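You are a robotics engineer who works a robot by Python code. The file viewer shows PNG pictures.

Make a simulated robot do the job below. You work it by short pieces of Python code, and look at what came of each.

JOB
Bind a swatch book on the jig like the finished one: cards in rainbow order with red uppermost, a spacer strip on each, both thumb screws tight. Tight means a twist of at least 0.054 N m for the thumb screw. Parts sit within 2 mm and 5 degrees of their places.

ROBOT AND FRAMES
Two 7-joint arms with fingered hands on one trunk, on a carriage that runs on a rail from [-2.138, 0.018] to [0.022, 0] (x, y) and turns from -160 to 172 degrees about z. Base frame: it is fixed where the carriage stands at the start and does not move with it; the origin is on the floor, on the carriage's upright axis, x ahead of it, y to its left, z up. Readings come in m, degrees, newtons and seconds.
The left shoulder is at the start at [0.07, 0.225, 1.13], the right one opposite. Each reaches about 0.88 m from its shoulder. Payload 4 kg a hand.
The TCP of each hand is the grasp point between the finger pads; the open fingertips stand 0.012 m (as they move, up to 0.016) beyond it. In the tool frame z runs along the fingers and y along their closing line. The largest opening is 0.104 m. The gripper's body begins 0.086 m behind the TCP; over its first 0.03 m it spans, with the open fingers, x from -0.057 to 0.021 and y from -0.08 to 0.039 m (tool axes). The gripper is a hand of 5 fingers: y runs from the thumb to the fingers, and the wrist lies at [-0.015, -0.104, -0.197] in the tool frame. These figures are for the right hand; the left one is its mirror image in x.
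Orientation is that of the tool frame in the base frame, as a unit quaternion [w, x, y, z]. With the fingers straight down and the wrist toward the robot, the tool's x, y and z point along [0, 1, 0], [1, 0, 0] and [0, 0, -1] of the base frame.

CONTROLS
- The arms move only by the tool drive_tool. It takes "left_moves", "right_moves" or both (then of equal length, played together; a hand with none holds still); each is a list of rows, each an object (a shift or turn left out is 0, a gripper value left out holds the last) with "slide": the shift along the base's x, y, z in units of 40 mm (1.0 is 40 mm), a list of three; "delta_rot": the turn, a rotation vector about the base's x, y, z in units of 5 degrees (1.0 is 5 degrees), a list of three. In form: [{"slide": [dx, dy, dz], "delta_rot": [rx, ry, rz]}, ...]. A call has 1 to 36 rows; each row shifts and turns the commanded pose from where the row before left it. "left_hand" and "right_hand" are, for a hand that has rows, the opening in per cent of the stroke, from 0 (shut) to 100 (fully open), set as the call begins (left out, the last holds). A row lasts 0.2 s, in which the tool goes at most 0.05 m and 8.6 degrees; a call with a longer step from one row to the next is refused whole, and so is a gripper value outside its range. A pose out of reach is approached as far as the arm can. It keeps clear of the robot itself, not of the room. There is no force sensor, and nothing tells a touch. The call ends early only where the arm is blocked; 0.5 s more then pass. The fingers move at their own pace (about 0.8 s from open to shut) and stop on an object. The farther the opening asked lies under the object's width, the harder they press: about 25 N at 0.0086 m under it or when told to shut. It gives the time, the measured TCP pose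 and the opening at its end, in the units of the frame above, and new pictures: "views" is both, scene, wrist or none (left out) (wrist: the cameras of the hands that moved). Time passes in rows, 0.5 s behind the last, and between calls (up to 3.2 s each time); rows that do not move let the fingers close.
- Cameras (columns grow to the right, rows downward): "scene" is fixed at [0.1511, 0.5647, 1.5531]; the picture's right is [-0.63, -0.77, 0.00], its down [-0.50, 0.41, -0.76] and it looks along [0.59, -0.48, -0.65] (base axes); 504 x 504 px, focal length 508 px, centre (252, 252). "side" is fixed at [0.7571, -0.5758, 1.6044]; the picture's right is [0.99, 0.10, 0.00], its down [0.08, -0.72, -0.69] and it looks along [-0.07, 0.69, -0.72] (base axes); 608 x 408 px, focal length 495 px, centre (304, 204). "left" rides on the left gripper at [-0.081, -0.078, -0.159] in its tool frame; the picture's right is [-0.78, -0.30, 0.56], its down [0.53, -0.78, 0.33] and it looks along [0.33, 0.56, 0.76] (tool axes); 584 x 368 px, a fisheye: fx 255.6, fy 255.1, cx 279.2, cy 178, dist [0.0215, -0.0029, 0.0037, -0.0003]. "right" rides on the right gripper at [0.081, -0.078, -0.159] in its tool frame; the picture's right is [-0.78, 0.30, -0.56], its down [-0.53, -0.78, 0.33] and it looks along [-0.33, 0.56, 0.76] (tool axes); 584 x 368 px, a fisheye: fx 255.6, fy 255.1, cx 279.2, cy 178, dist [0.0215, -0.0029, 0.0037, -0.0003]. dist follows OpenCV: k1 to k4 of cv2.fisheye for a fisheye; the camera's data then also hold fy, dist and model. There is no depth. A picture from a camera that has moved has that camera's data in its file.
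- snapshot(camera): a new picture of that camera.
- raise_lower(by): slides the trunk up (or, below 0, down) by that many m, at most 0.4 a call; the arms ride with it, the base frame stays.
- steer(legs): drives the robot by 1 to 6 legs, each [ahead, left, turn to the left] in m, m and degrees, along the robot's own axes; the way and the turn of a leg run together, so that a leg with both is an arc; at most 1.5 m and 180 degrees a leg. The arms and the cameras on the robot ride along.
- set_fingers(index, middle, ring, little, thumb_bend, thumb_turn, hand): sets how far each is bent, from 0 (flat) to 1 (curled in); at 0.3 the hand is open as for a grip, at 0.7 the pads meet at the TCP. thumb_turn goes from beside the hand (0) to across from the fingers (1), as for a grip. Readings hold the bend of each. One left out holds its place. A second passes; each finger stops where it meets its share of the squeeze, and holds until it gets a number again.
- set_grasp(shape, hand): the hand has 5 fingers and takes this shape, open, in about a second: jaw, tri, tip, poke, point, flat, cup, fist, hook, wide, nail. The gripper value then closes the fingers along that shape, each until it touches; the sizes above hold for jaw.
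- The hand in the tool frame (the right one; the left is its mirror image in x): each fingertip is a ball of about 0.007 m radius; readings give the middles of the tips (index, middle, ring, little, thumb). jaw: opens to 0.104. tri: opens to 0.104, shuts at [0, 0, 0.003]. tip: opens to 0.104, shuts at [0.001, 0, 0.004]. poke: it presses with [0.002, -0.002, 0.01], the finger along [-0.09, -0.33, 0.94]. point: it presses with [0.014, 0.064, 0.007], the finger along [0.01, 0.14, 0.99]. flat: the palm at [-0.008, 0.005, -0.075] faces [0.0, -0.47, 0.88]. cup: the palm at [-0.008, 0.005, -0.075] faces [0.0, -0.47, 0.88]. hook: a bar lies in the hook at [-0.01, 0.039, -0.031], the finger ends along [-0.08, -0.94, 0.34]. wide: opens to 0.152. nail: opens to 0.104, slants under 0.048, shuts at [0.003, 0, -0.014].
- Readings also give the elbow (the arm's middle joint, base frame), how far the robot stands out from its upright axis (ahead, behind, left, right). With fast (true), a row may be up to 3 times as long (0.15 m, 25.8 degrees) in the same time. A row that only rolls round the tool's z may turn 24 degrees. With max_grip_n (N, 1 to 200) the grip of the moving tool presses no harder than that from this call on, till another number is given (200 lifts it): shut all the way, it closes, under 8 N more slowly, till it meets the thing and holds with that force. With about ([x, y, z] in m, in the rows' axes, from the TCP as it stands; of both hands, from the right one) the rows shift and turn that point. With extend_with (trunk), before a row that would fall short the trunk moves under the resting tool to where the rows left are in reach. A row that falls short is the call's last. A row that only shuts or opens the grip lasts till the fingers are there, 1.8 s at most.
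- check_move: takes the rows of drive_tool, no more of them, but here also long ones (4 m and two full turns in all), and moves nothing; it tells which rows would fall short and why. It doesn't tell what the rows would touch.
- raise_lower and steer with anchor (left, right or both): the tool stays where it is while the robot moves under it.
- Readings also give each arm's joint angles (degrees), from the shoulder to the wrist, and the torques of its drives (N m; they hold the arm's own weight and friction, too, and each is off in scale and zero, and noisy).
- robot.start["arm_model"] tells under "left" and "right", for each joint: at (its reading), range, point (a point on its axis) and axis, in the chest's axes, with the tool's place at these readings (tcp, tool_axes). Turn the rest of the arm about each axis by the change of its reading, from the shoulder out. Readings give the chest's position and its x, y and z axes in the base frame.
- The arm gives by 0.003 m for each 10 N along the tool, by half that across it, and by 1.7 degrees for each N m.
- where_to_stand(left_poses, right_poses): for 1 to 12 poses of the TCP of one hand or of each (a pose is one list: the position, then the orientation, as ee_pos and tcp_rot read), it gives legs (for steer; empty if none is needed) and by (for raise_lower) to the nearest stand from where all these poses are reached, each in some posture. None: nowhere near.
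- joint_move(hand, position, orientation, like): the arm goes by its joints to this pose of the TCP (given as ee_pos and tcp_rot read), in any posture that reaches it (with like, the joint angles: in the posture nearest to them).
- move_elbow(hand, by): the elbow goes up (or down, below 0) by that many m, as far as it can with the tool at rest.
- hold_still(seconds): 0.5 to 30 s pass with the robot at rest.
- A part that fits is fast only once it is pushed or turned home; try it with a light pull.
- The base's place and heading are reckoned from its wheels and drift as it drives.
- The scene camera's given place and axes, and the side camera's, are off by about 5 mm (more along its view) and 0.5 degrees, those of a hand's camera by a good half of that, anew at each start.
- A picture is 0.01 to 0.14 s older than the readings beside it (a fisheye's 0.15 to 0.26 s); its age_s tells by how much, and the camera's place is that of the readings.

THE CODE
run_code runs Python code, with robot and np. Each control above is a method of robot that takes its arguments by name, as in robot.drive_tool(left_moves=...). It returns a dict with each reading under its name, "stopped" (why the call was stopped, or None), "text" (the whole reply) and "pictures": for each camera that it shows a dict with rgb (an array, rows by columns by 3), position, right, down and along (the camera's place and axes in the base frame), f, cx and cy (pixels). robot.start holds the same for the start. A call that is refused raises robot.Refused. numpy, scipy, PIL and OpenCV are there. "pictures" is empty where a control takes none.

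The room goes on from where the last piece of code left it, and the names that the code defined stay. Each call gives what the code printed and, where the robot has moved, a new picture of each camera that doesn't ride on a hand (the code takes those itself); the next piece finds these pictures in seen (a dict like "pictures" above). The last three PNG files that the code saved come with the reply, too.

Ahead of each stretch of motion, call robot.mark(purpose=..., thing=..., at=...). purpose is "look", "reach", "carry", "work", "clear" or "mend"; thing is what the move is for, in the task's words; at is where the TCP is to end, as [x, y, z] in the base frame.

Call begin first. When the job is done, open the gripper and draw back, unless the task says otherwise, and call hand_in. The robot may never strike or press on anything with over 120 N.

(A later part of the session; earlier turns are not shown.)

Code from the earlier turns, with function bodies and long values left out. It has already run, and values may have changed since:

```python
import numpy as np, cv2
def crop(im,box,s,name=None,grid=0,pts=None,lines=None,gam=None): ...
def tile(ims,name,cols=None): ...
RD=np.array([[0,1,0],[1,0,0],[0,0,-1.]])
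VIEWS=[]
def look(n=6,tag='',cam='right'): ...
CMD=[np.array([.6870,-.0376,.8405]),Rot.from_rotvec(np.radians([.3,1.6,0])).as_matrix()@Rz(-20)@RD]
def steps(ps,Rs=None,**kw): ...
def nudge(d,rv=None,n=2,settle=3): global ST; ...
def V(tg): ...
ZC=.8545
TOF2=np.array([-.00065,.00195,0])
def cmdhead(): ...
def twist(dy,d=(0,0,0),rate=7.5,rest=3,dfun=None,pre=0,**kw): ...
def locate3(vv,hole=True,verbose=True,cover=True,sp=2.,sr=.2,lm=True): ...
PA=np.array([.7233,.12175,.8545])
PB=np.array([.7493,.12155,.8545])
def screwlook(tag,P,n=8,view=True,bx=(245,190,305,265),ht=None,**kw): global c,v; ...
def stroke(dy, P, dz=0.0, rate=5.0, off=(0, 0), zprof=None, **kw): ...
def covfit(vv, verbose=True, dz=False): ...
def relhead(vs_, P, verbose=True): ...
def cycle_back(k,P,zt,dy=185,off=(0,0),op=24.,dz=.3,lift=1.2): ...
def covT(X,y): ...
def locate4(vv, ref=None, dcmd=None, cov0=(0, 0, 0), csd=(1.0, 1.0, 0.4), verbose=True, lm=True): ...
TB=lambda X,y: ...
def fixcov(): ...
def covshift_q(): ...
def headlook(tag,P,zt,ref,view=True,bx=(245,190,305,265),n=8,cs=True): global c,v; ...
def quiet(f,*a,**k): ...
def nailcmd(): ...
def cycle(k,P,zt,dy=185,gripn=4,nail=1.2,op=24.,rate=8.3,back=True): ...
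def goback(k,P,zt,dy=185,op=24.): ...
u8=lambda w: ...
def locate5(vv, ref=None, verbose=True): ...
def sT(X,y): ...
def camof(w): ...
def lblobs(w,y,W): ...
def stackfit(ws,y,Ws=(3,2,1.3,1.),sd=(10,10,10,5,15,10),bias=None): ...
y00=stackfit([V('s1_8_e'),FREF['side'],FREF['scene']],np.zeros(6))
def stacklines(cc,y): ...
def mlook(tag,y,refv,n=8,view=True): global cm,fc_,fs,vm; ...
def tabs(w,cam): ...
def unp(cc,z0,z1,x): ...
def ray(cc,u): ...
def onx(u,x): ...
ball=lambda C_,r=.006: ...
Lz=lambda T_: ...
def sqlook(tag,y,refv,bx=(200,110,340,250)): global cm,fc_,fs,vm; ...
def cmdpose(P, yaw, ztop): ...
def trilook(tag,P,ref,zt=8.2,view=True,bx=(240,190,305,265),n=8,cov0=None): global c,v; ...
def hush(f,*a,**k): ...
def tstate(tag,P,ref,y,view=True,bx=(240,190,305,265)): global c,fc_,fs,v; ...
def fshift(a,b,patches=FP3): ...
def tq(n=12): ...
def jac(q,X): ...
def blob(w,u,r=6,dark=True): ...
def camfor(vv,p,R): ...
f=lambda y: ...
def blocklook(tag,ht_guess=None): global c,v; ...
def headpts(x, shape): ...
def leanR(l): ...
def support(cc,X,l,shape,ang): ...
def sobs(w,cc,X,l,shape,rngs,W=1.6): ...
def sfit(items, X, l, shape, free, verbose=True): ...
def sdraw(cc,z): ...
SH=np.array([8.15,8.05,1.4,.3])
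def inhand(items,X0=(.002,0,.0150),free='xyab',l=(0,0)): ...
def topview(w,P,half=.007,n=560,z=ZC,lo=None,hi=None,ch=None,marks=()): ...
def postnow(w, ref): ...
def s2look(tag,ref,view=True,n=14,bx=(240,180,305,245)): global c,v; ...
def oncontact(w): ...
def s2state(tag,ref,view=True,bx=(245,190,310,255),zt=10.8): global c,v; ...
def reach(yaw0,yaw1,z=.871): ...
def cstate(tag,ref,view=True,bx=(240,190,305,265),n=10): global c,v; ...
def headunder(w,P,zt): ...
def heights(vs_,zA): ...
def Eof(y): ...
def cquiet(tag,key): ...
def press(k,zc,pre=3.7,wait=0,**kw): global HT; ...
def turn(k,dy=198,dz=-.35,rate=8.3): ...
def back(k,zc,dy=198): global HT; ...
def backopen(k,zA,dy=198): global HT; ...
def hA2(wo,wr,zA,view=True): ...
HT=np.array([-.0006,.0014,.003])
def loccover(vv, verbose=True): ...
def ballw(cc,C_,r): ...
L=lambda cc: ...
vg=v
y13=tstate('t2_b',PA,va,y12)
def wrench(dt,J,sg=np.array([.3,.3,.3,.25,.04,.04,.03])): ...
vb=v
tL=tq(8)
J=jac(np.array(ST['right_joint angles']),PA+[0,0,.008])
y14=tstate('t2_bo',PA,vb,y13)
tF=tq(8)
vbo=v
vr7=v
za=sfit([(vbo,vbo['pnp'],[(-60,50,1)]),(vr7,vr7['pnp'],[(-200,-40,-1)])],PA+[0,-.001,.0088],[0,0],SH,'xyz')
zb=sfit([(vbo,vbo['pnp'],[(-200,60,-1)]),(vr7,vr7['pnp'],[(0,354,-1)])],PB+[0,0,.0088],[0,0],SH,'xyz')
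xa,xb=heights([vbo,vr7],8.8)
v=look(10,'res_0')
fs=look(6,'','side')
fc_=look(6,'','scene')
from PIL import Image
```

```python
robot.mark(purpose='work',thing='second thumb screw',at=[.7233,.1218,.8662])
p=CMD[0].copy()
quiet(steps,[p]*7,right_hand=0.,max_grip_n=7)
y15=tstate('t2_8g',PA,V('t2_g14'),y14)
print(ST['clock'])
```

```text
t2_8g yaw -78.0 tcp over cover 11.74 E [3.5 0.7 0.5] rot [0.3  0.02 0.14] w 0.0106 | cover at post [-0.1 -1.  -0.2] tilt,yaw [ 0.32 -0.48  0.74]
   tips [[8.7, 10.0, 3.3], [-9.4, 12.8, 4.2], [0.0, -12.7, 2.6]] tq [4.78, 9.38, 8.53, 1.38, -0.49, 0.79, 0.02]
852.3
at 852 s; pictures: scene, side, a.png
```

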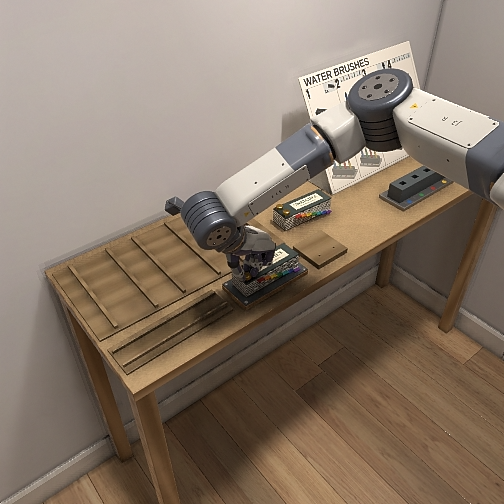

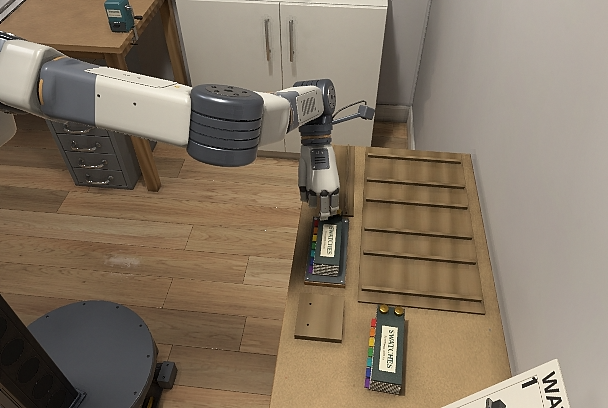

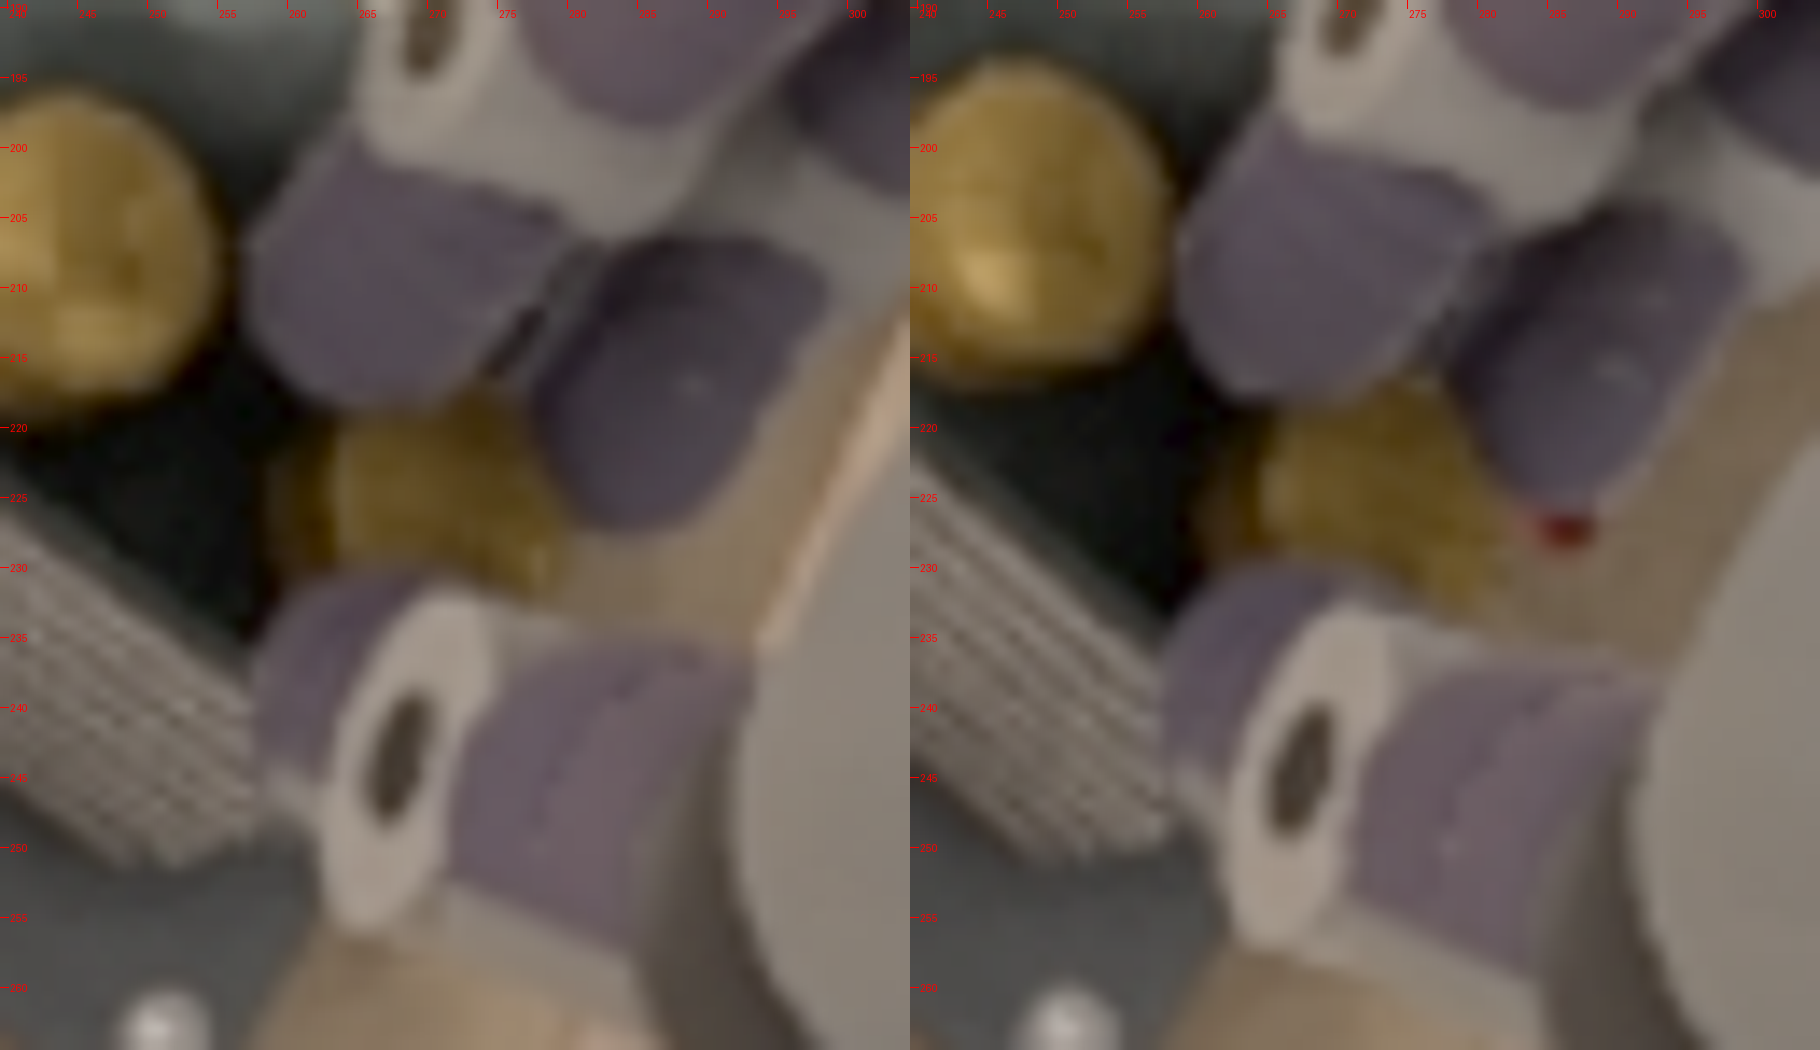

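```python
for tg in ['t2_down','t2_grip','t2_g14','t2_a','t2_b','t2_bo','t2_r7','t2_8g']:
    w=V(tg); p_,R_=w['cmd']; M=R_@RD.T; yaw=np.degrees(np.arctan2(M[1,0],M[0,0]))
    X=w['ptrue']+w['Rtrue']@HT; ch=p_+R_@(HT-TOF2)
    print(tg,'yaw %.1f'%yaw,'true',((X-PA)*1e3).round(2),'cmd',((ch-PA)*1e3).round(2),'E',((X-ch)*1e3).round(1),'Eof',(Eof(yaw)*1e3).round(1),'postA in tool',((w['Rtrue'].T@(PA+[0,0,.009]-w['ptrue']))*1e3).round(1),'cov',np.round(w.get('cov',[0,0,0])[:3],2))
print(HT,TOF2)
```

```text
t2_down yaw -82.0 true [ 1.91  0.45 11.22] cmd [-1.1  -0.41  9.6 ] E [3.  0.9 1.6] Eof [0.9 0.4 0. ] postA in tool [-2.6  1.6  5.2] cov [-0.75 -0.42  1.33]
t2_grip yaw -82.0 true [ 0.29 -0.82 10.19] cmd [-2.5  -0.91  8.7 ] E [2.8 0.1 1.5] Eof [0.9 0.4 0. ] postA in tool [-0.8  0.5  4.2] cov [0. 0. 0.]
t2_g14 yaw -82.0 true [ 0.27 -1.03 10.13] cmd [-2.5  -0.91  8.7 ] E [ 2.8 -0.1  1.4] Eof [0.9 0.4 0. ] postA in tool [-0.7  0.3  4.1] cov [0. 0. 0.]
t2_a yaw -110.0 true [ 0.3  -1.31 10.39] cmd [-2.5  -0.91  8.7 ] E [ 2.8 -0.4  1.7] Eof [0.9 0.6 0. ] postA in tool [-1.3  0.3  4.4] cov [0. 0. 0.]
t2_b yaw -140.0 true [ 0.76 -0.28 11.4 ] cmd [-2.5  -0.61  8.7 ] E [3.3 0.3 2.7] Eof [1.  0.6 0. ] postA in tool [-1.3  1.8  5.4] cov [0. 0. 0.]
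t2_bo yaw -140.0 true [ 1.03  0.02 11.65] cmd [-2.5  -0.61  9.5 ] E [3.5 0.6 2.2] Eof [1.  0.6 0. ] postA in tool [-1.2  2.2  5.7] cov [0. 0. 0.]
t2_r7 yaw -78.0 true [0.84 0.1  8.71] cmd [-2.5  -0.81  8.2 ] E [3.3 0.9 0.5] Eof [0.9 0.4 0. ] postA in tool [-1.4  1.3  2.7] cov [0. 0. 0.]
t2_8g yaw -78.0 true [ 0.95 -0.08  8.74] cmd [-2.5  -0.81  8.2 ] E [3.5 0.7 0.5] Eof [0.9 0.4 0. ] postA in tool [-1.5  1.1  2.7] cov [0. 0. 0.]
[-0.0006  0.0014  0.003 ] [-0.00065  0.00195  0.     ]
at 852 s; pictures: none, as the robot has not moved
```

```python
HT=np.array([-.0012,.0013,.003])
quiet(twist,-62,d=(-.2,0,-.2),rate=6,pre=2,max_grip_n=14)
y16=tstate('t2_8e',PA,V('t2_b'),y15)
print(ST['clock'],ST['right_joint angles'])
fshift(V('t2_8g'),v)
```

```text
t2_8e yaw -140.0 tcp over cover 12.91 E [3.6 0.2 1.9] rot [ 0.48 -0.15 -0.09] w 0.008 | cover at post [-1.1 -0.9  0.6] tilt,yaw [ 0.44 -0.42  1.07]
   tips [[9.0, 7.6, 3.0], [-9.2, 11.0, 4.0], [0.4, -11.0, 2.2]] tq [6.55, 7.99, 6.71, 2.18, 0.15, 0.6, 0.03]
855.9 [44.7, 81.2, -65.1, 60.6, -77.9, 105.8, 11.7]
   finger shift px {'thumb eye': ([1.26, -2.16], 0.99), 'thumb tip': ([1.55, -1.6], 0.58), 'index': ([-0.71, 1.82], 0.91), 'middle': ([0.55, 0.92], 0.79)}
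at 856 s; pictures: scene, side, a.png
```

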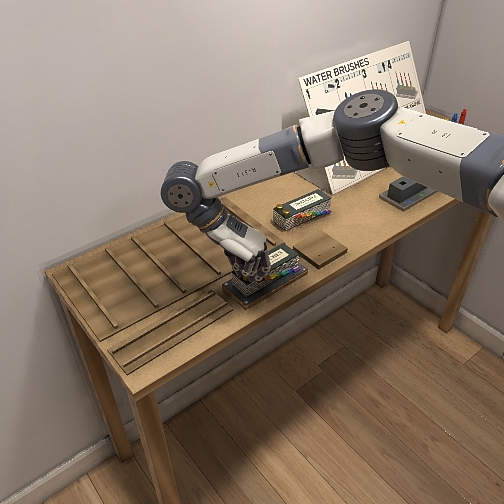

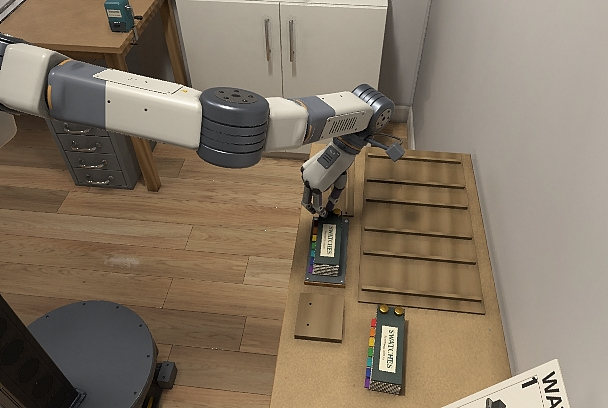

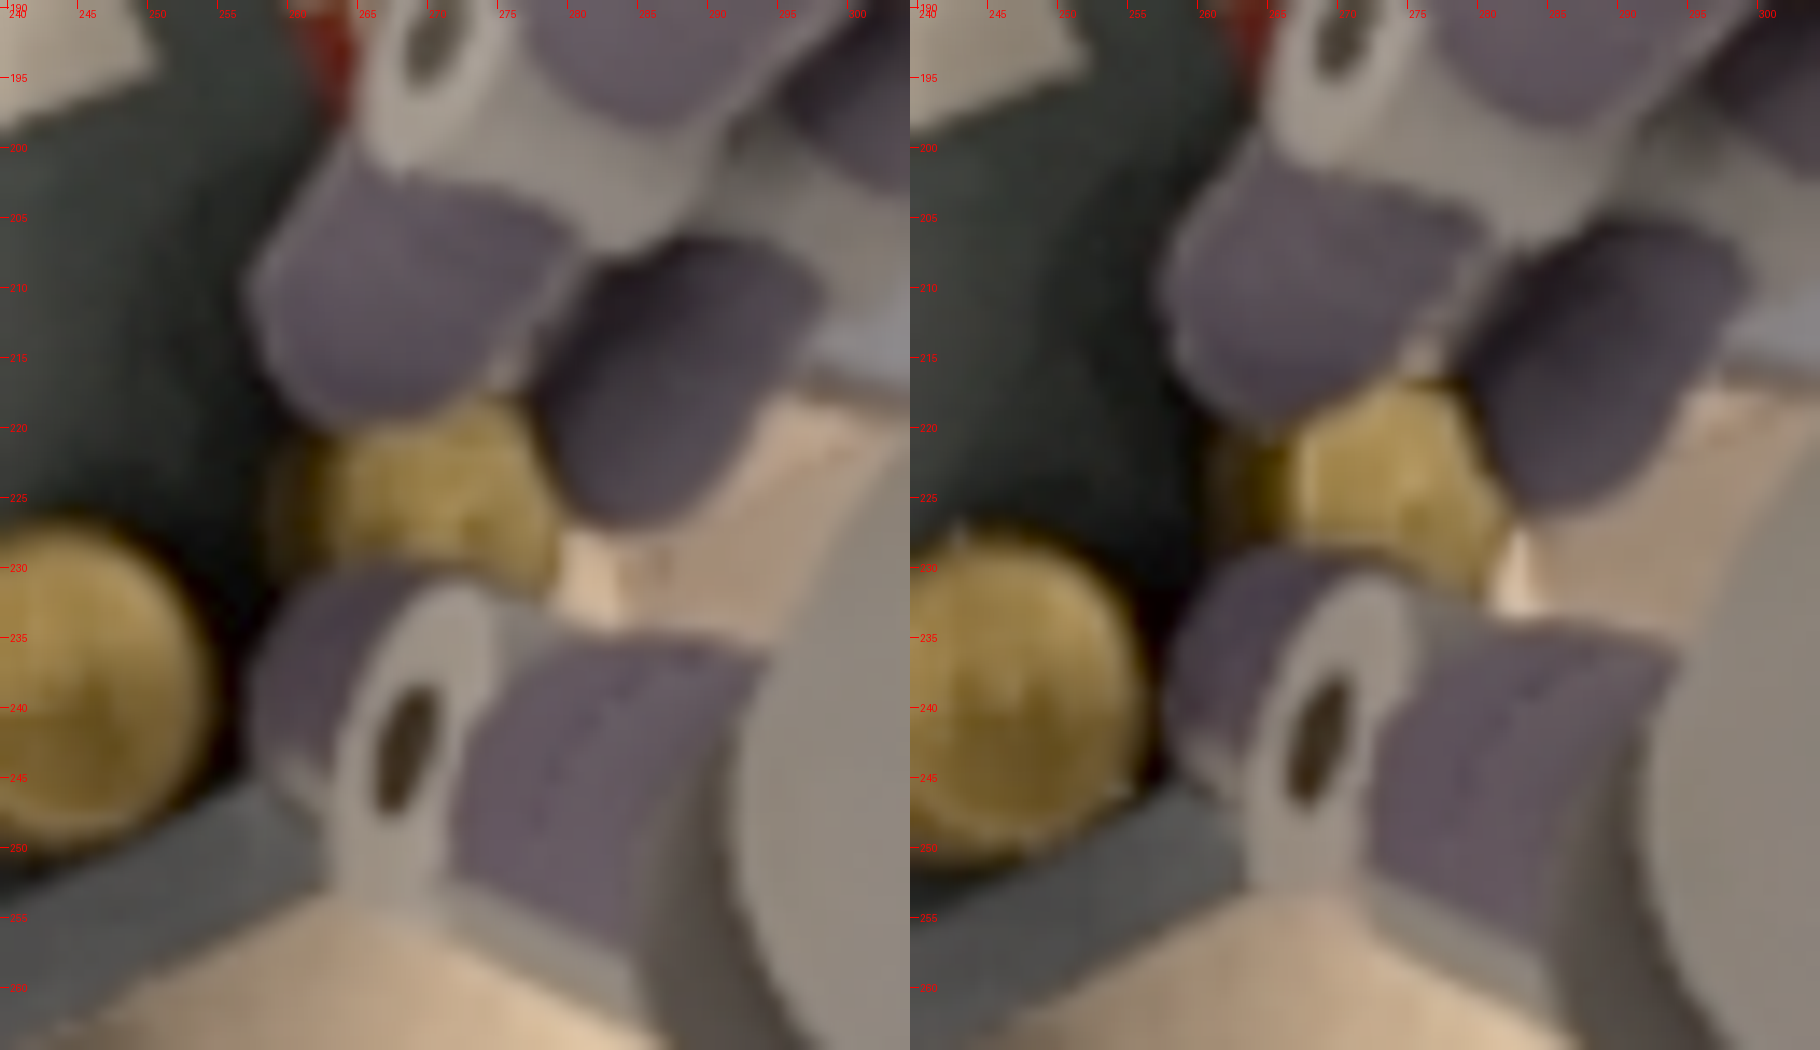

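```python
def sideback(k,d=(0,0,0),dy=62):
    p=CMD[0].copy()
    quiet(steps,[p]*2,right_hand=19.,max_grip_n=30)
    quiet(twist,dy,d=d,rate=7.5,rest=2)
def sidegrip():
    p=CMD[0].copy()
    quiet(steps,[p]*6,right_hand=0.,max_grip_n=7)
sideback('9',d=(-.6,-.2,0))
y17=tstate('t2_9r',PA,V('t2_r7'),y15)
z,t=headunder(v,PA,9.); print('head',(z[:2]-PA[:2]*1e3).round(2),'in tool',(t*1e3).round(1),ST['clock'])
```

```text
t2_9r yaw -78.0 tcp over cover 11.77 E [3.6 0.5 0.8] rot [ 0.09 -0.05  0.  ] w 0.0198 | cover at post [-0.7 -0.8 -0.4] tilt,yaw [ 0.15 -0.41  1.  ]
   tips [[9.0, 17.4, 3.7], [-8.5, 16.7, 4.2], [-0.2, -16.7, 3.4]] tq [4.98, 8.69, 8.21, 1.39, -0.37, 0.72, 0.1]
head [-0.47 -0.82] in tool [-1.4  1.5  2.8] 859.8
at 860 s; pictures: scene, side, a.png
```

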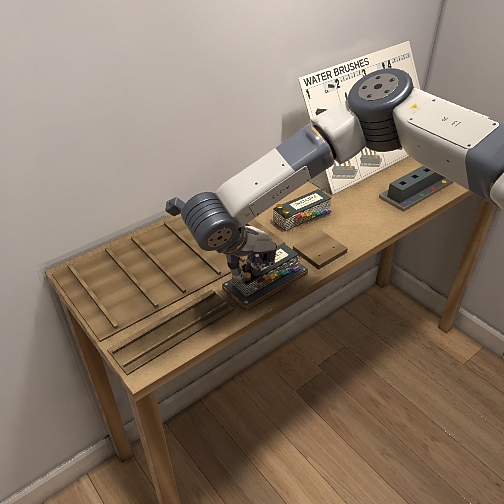

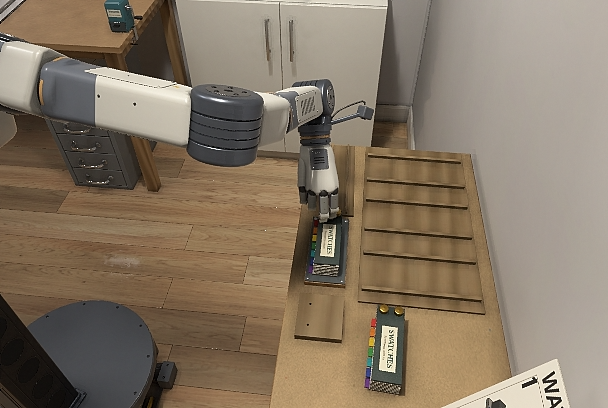

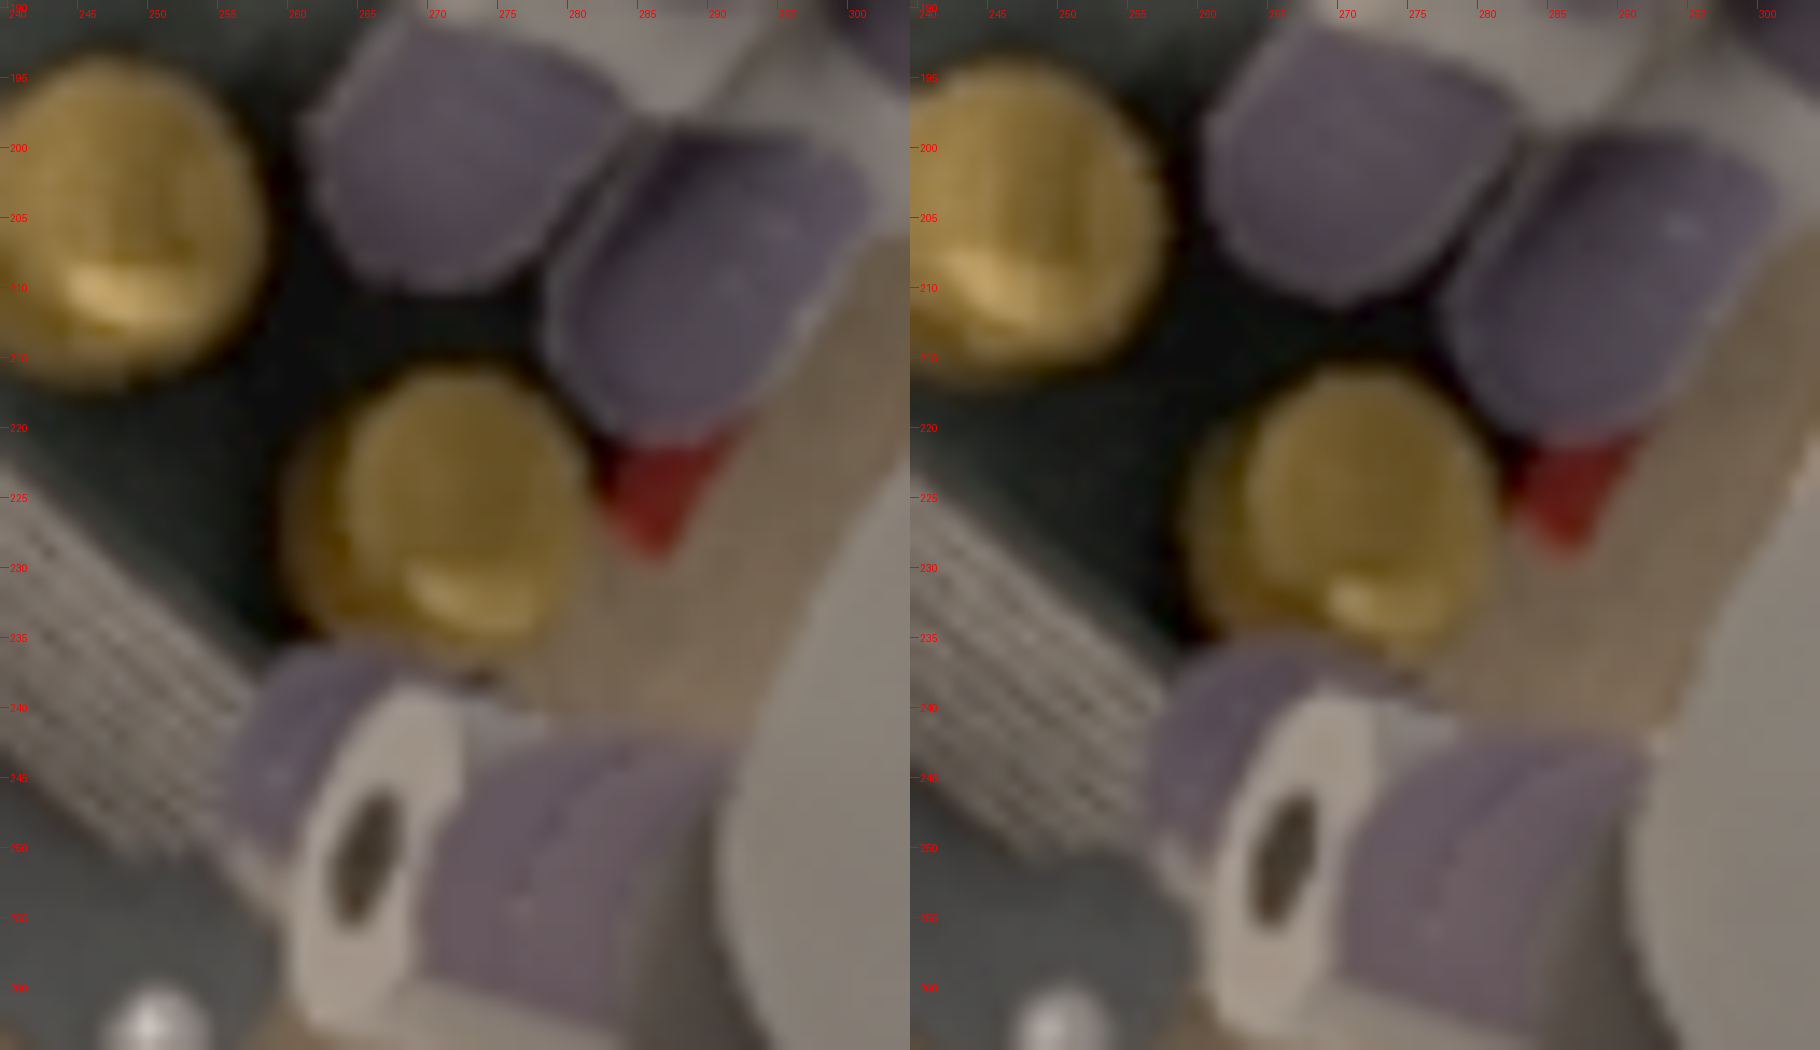

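```python
def sidestroke(k,y,d=(0,0,-.1),ref='t2_8e'):
    sidegrip()
    quiet(twist,-62,d=d,rate=6,pre=1,max_grip_n=14)
    y1=tstate('t2_%se'%k,PA,V(ref),y); print(ST['clock'],ST['right_joint angles']); return y1
y18=sidestroke('9',y17)
```

```text
t2_9e yaw -140.0 tcp over cover 12.80 E [3.4 0.  1.9] rot [ 0.62 -0.05  0.21] w 0.0064 | cover at post [-0.8 -1.7  0.7] tilt,yaw [ 0.48 -0.35  1.  ]
   tips [[9.6, 8.0, 3.9], [-8.1, 10.0, 3.5], [0.0, -12.0, 2.7]] tq [5.82, 9.87, 6.74, 1.5, 0.01, 0.8, -0.09]
865.1 [42.4, 81.2, -62.3, 60.9, -78.3, 106.1, 11.5]
at 865 s; pictures: scene, side, a.png
```

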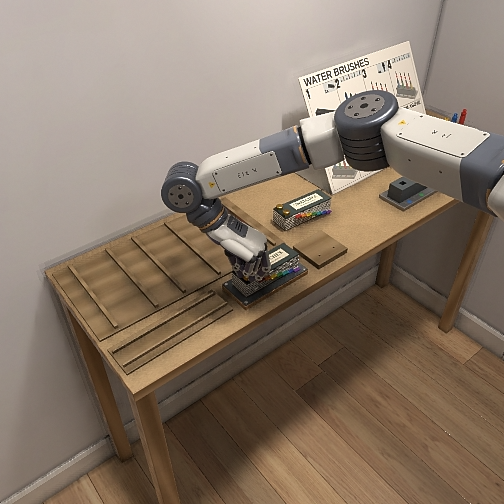

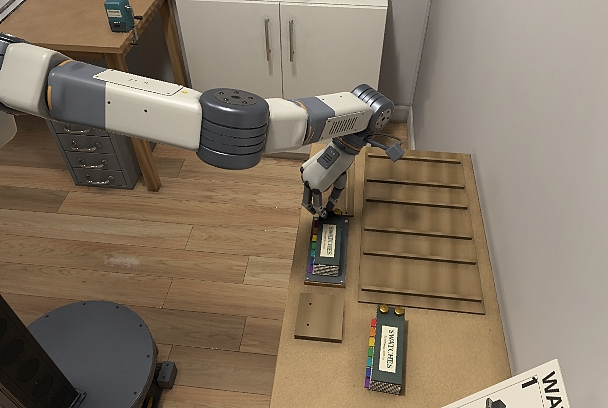

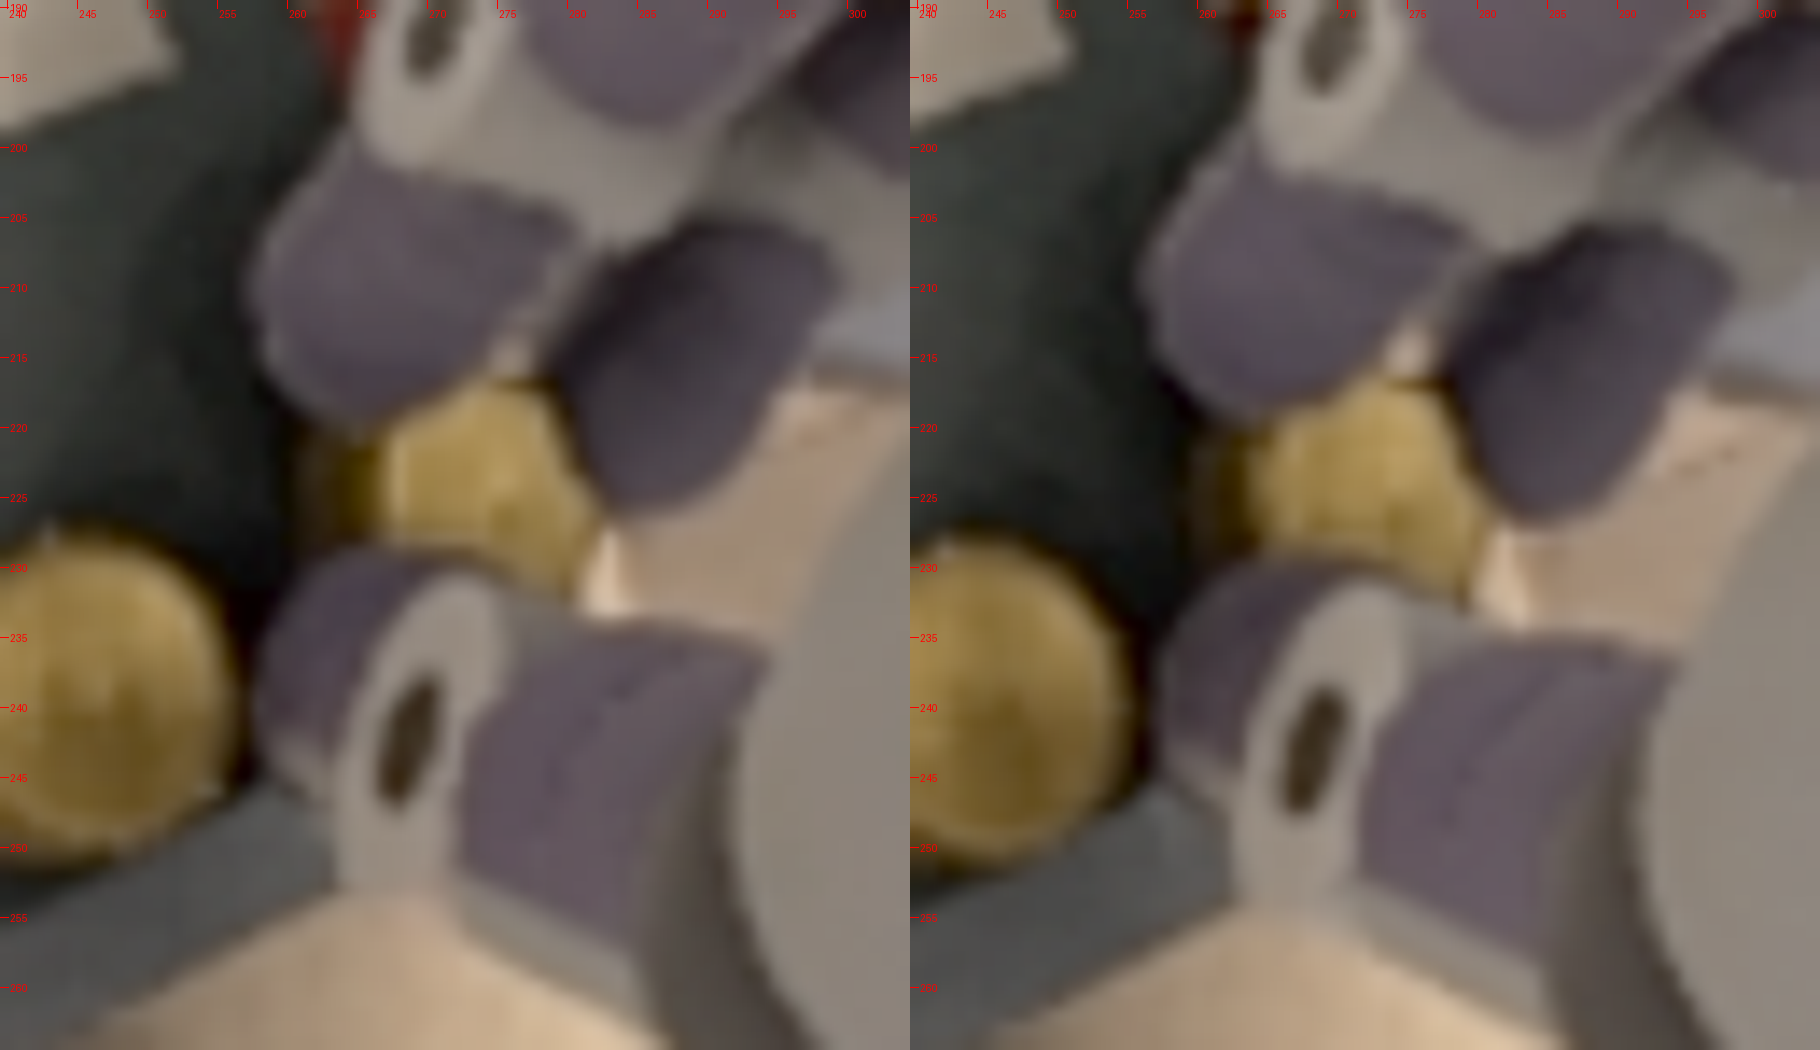

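```python
tL=tq(6); qL=ST['right_joint angles']
p=CMD[0].copy(); quiet(steps,[p]*2,right_hand=19.,max_grip_n=30)
y19=tstate('t2_9o',PA,V('t2_bo'),y18)
tF=tq(6)
w_=wrench(tL-tF,jac(qL,PA+[0,0,.008]))
```

```text
tq [ 6.193  9.058  7.372  1.713  0.057  0.802 -0.052] sd [0.14  0.219 0.217 0.144 0.031 0.047 0.027] clock 868.7 w 0.0064
t2_9o yaw -140.0 tcp over cover 12.70 E [ 3.3 -0.1  1.8] rot [ 0.59 -0.06  0.22] w 0.0205 | cover at post [-0.5 -1.4  1. ] tilt,yaw [ 0.62 -0.36  0.76]
   tips [[9.2, 16.5, 4.2], [-9.0, 17.2, 3.7], [0.4, -18.3, 2.7]] tq [6.79, 9.34, 7.61, 1.83, 0.03, 0.75, 0.04]
tq [ 6.363  9.532  7.62   1.638  0.018  0.747 -0.02 ] sd [0.203 0.33  0.242 0.17  0.035 0.06  0.021] clock 873.3 w 0.0205
dtau [-0.17  -0.473 -0.248  0.075  0.038  0.055 -0.032] wrench [-0.547 -0.225 -0.598 -0.006  0.001  0.038] sd [0.525 0.039] res [-0.1   0.17  0.02  0.06  0.   -0.01 -0.  ]
at 873 s; pictures: scene, side, a.png
```

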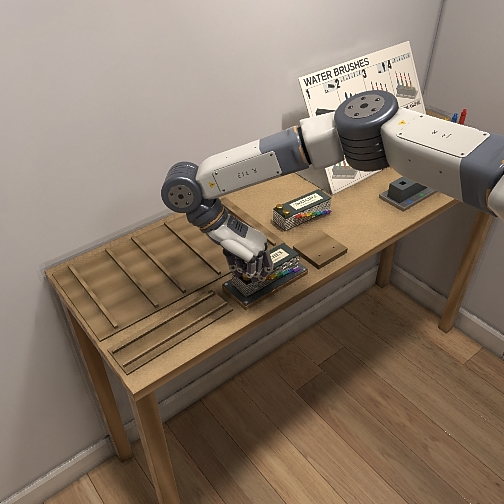

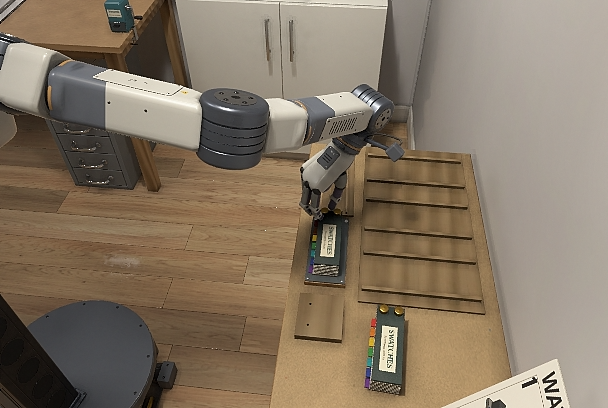

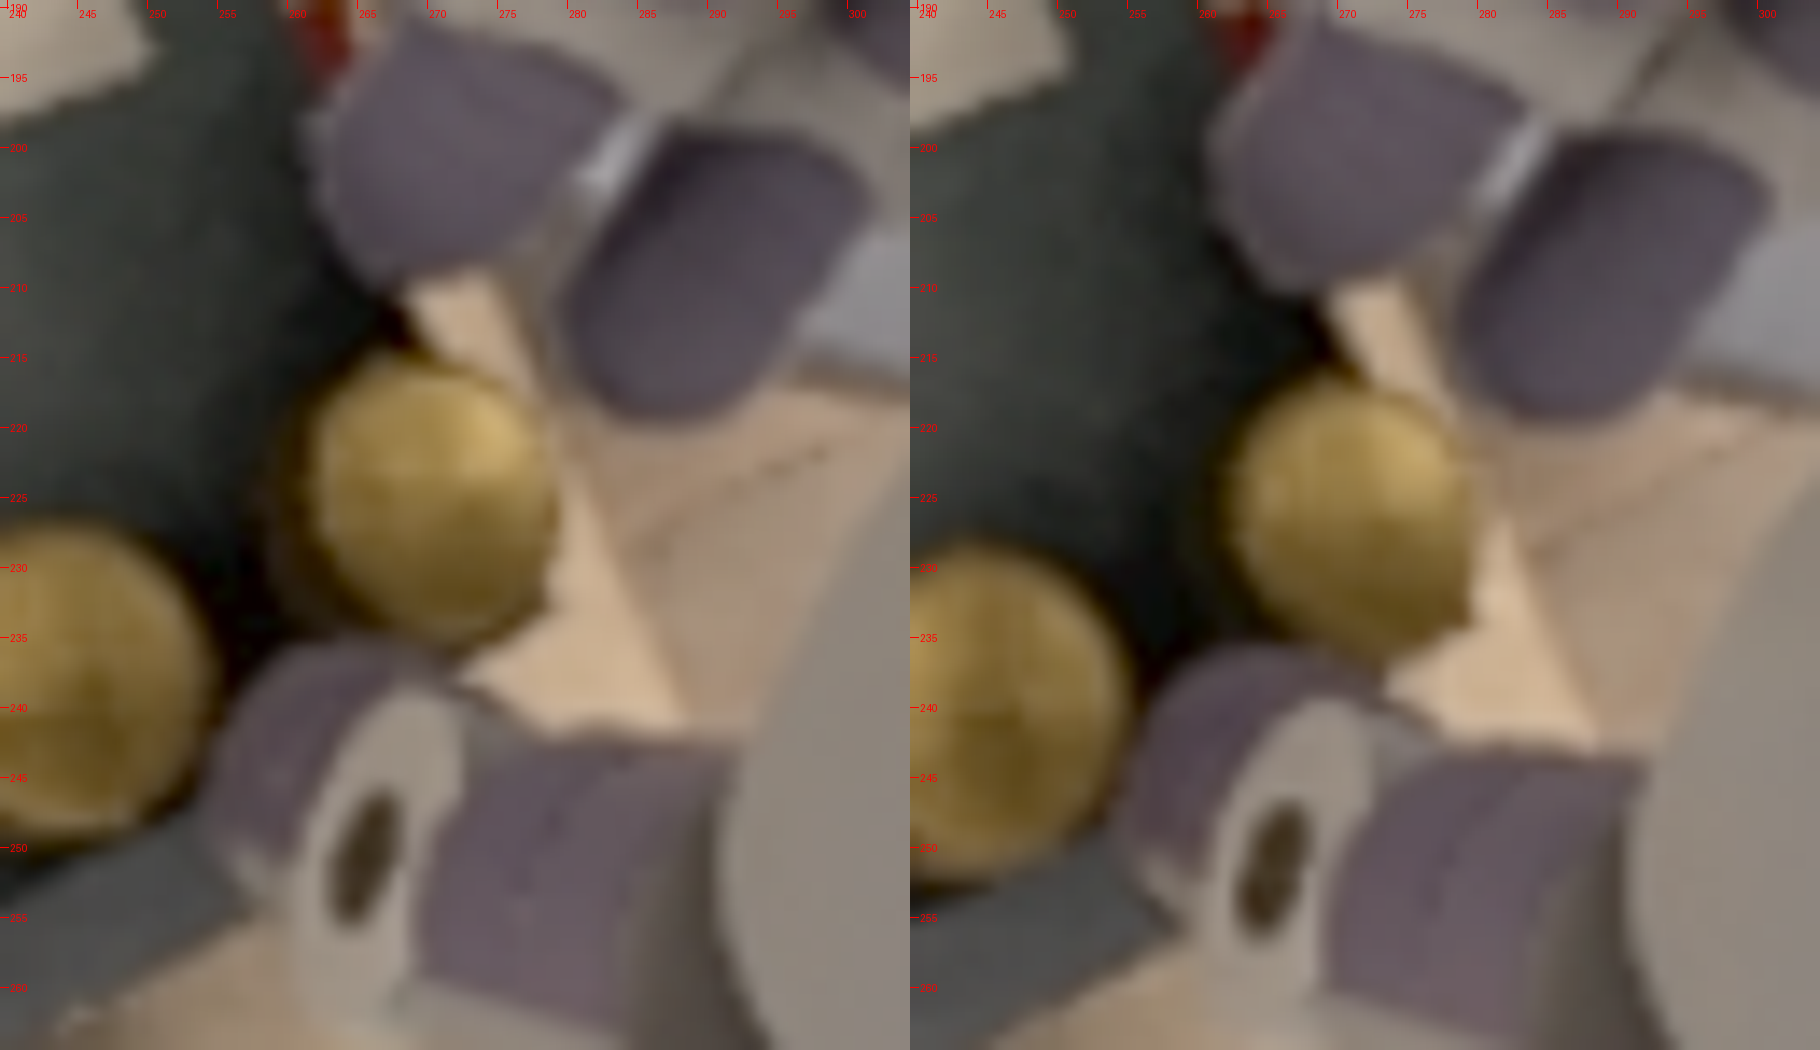

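```python
quiet(twist,62,d=(0,.3,0),rate=7.5,rest=2)
y20=tstate('t2_10r',PA,V('t2_9r'),y17,view=False)
z,t=headunder(v,PA,9.); print('head',(z[:2]-PA[:2]*1e3).round(2),'in tool',(t*1e3).round(1),ST['clock'])
assert np.linalg.norm(t[:2]-HT[:2])<.0015
y21=sidestroke('10',y20,ref='t2_9e')
```

```text
t2_10r yaw -78.0 tcp over cover 11.15 E [3.1 0.5 0.2] rot [ 0.18  0.04 -0.05] w 0.0205 | cover at post [-0.4 -1.2 -0.7] tilt,yaw [ 0.02 -0.66  0.93]
   tips [[9.2, 16.5, 4.2], [-9.0, 17.2, 3.7], [0.4, -18.3, 2.7]] tq [5.45, 8.67, 8.22, 1.66, -0.41, 0.71, -0.01]
head [ 0.08 -0.76] in tool [-0.4  2.   2.1] 875.7
t2_10e yaw -140.0 tcp over cover 13.10 E [3.5 0.9 2.3] rot [ 0.57 -0.1  -0.16] w 0.0065 | cover at post [-1.2 -0.7  0.3] tilt,yaw [ 0.19 -0.14  1.07]
   tips [[7.9, 10.4, 4.5], [-8.5, 10.4, 4.5], [0.2, -12.5, 3.2]] tq [7.0, 9.4, 7.36, 2.27, 0.17, 0.66, -0.07]
881.1 [44.4, 81.1, -65.0, 60.9, -77.9, 105.6, 11.9]
at 881 s; pictures: scene, side, a.png
```

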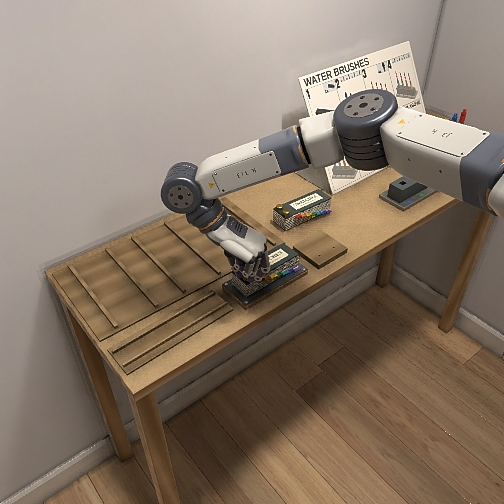

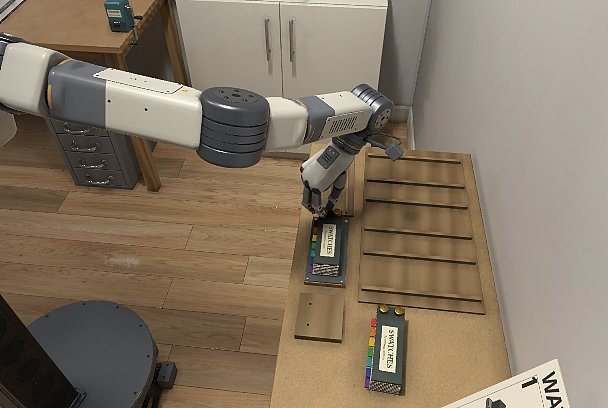

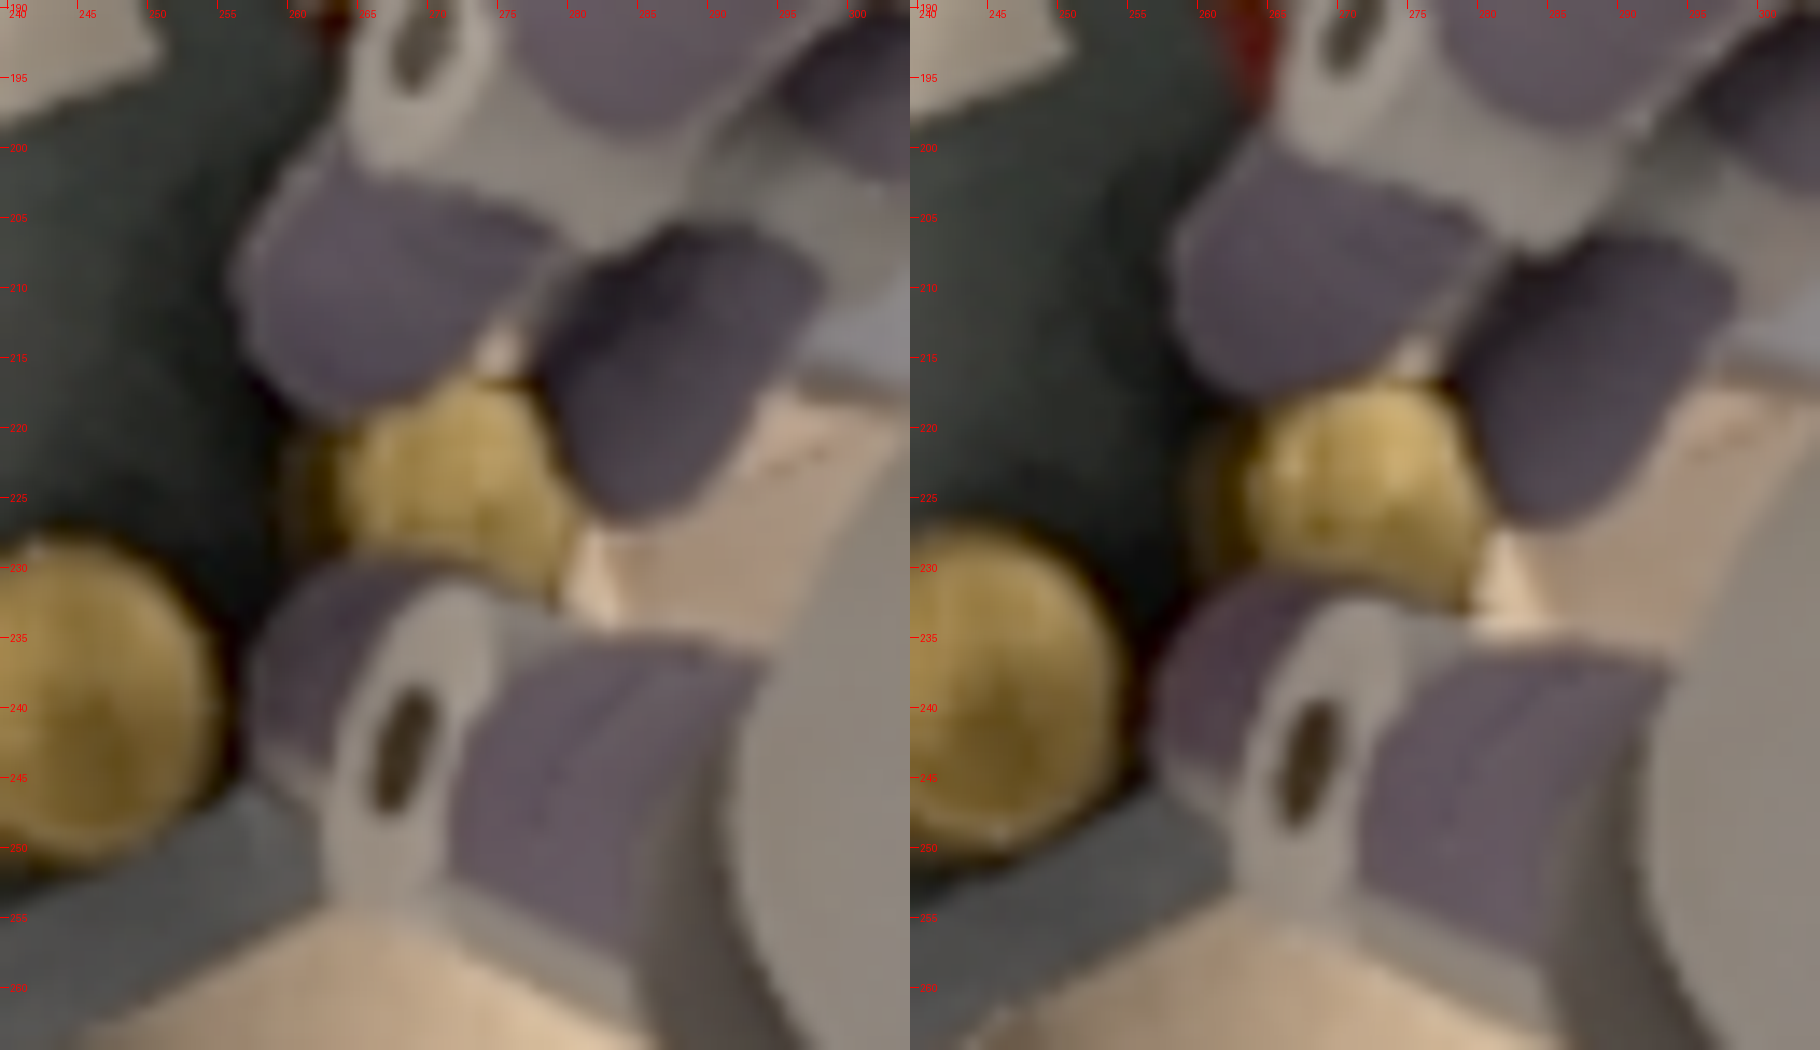

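```python
def cycle(k,y):
    sideback(k)
    ya=tstate('t2_%sr'%k,PA,V('t2_9r'),y17,view=False)
    z,t=headunder(v,PA,9.); print('head',(z[:2]-PA[:2]*1e3).round(2),'in tool',(t*1e3).round(1),ST['clock'])
    assert np.linalg.norm(t[:2]-HT[:2])<.0017
    yb=sidestroke(k,ya,d=(0,0,-.1),ref='t2_9e')
    h=(v['ptrue'][2]-ZC)*1e3; top=(sT(PA,yb)-sT(PA,y00))*1e3
    seated=h>13.8 or ST['right_width']<.0048 or np.abs(top[:2]).max()>2.2 or abs((yb-y00)[5]-1)>1
    return yb,seated
y22,s=cycle('11',y21); print(s)
if not s:
    y22,s=cycle('12',y22); print(s)
```

```text
t2_11r yaw -78.0 tcp over cover 11.92 E [2.6 0.7 1.1] rot [ 0.11 -0.02  0.09] w 0.0197 | cover at post [-0.8 -0.4 -0.5] tilt,yaw [ 0.05 -0.72  0.9 ]
   tips [[8.7, 16.6, 4.0], [-8.5, 18.1, 3.9], [0.4, -19.0, 2.7]] tq [6.03, 9.07, 8.74, 1.56, -0.37, 0.76, 0.02]
head [-0.53 -0.23] in tool [-0.5  1.6  2.9] 885.5
t2_11e yaw -140.0 tcp over cover 13.60 E [2.8 0.7 2.9] rot [ 0.51 -0.14 -0.07] w 0.0071 | cover at post [-1.4 -1.   0.7] tilt,yaw [ 0.42 -0.05  1.15]
   tips [[8.0, 9.3, 4.5], [-8.6, 9.8, 4.1], [-0.8, -13.0, 3.2]] tq [6.07, 9.6, 7.69, 2.06, 0.16, 0.76, 0.01]
890.8 [42.2, 81.2, -62.1, 61.4, -78.4, 105.9, 12.2]
False
t2_12r yaw -78.0 tcp over cover 11.83 E [3.2 0.8 1.1] rot [ 0.07 -0.07  0.  ] w 0.0188 | cover at post [-0.8 -0.3 -0.6] tilt,yaw [ 0.01 -0.81  0.87]
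   tips [[9.0, 16.9, 4.2], [-8.0, 17.7, 3.9], [0.6, -18.2, 3.0]] tq [4.51, 9.05, 8.31, 1.73, -0.4, 0.7, -0.03]
head [-0.47 -0.46] in tool [-1.   1.9  2.8] 895.0
t2_12e yaw -140.0 tcp over cover 12.96 E [3.3 0.5 2.4] rot [ 0.55 -0.13 -0.01] w 0.0083 | cover at post [-1.4 -1.3  0.6] tilt,yaw [ 0.35 -0.19  1.11]
   tips [[8.9, 9.1, 4.5], [-7.4, 10.7, 3.6], [-0.8, -11.1, 1.1]] tq [6.29, 8.76, 7.85, 2.03, 0.04, 0.84, -0.09]
900.3 [40.7, 80.6, -60.7, 60.7, -78.9, 105.6, 11.8]
False
at 900 s; pictures: scene, side, a.png
```

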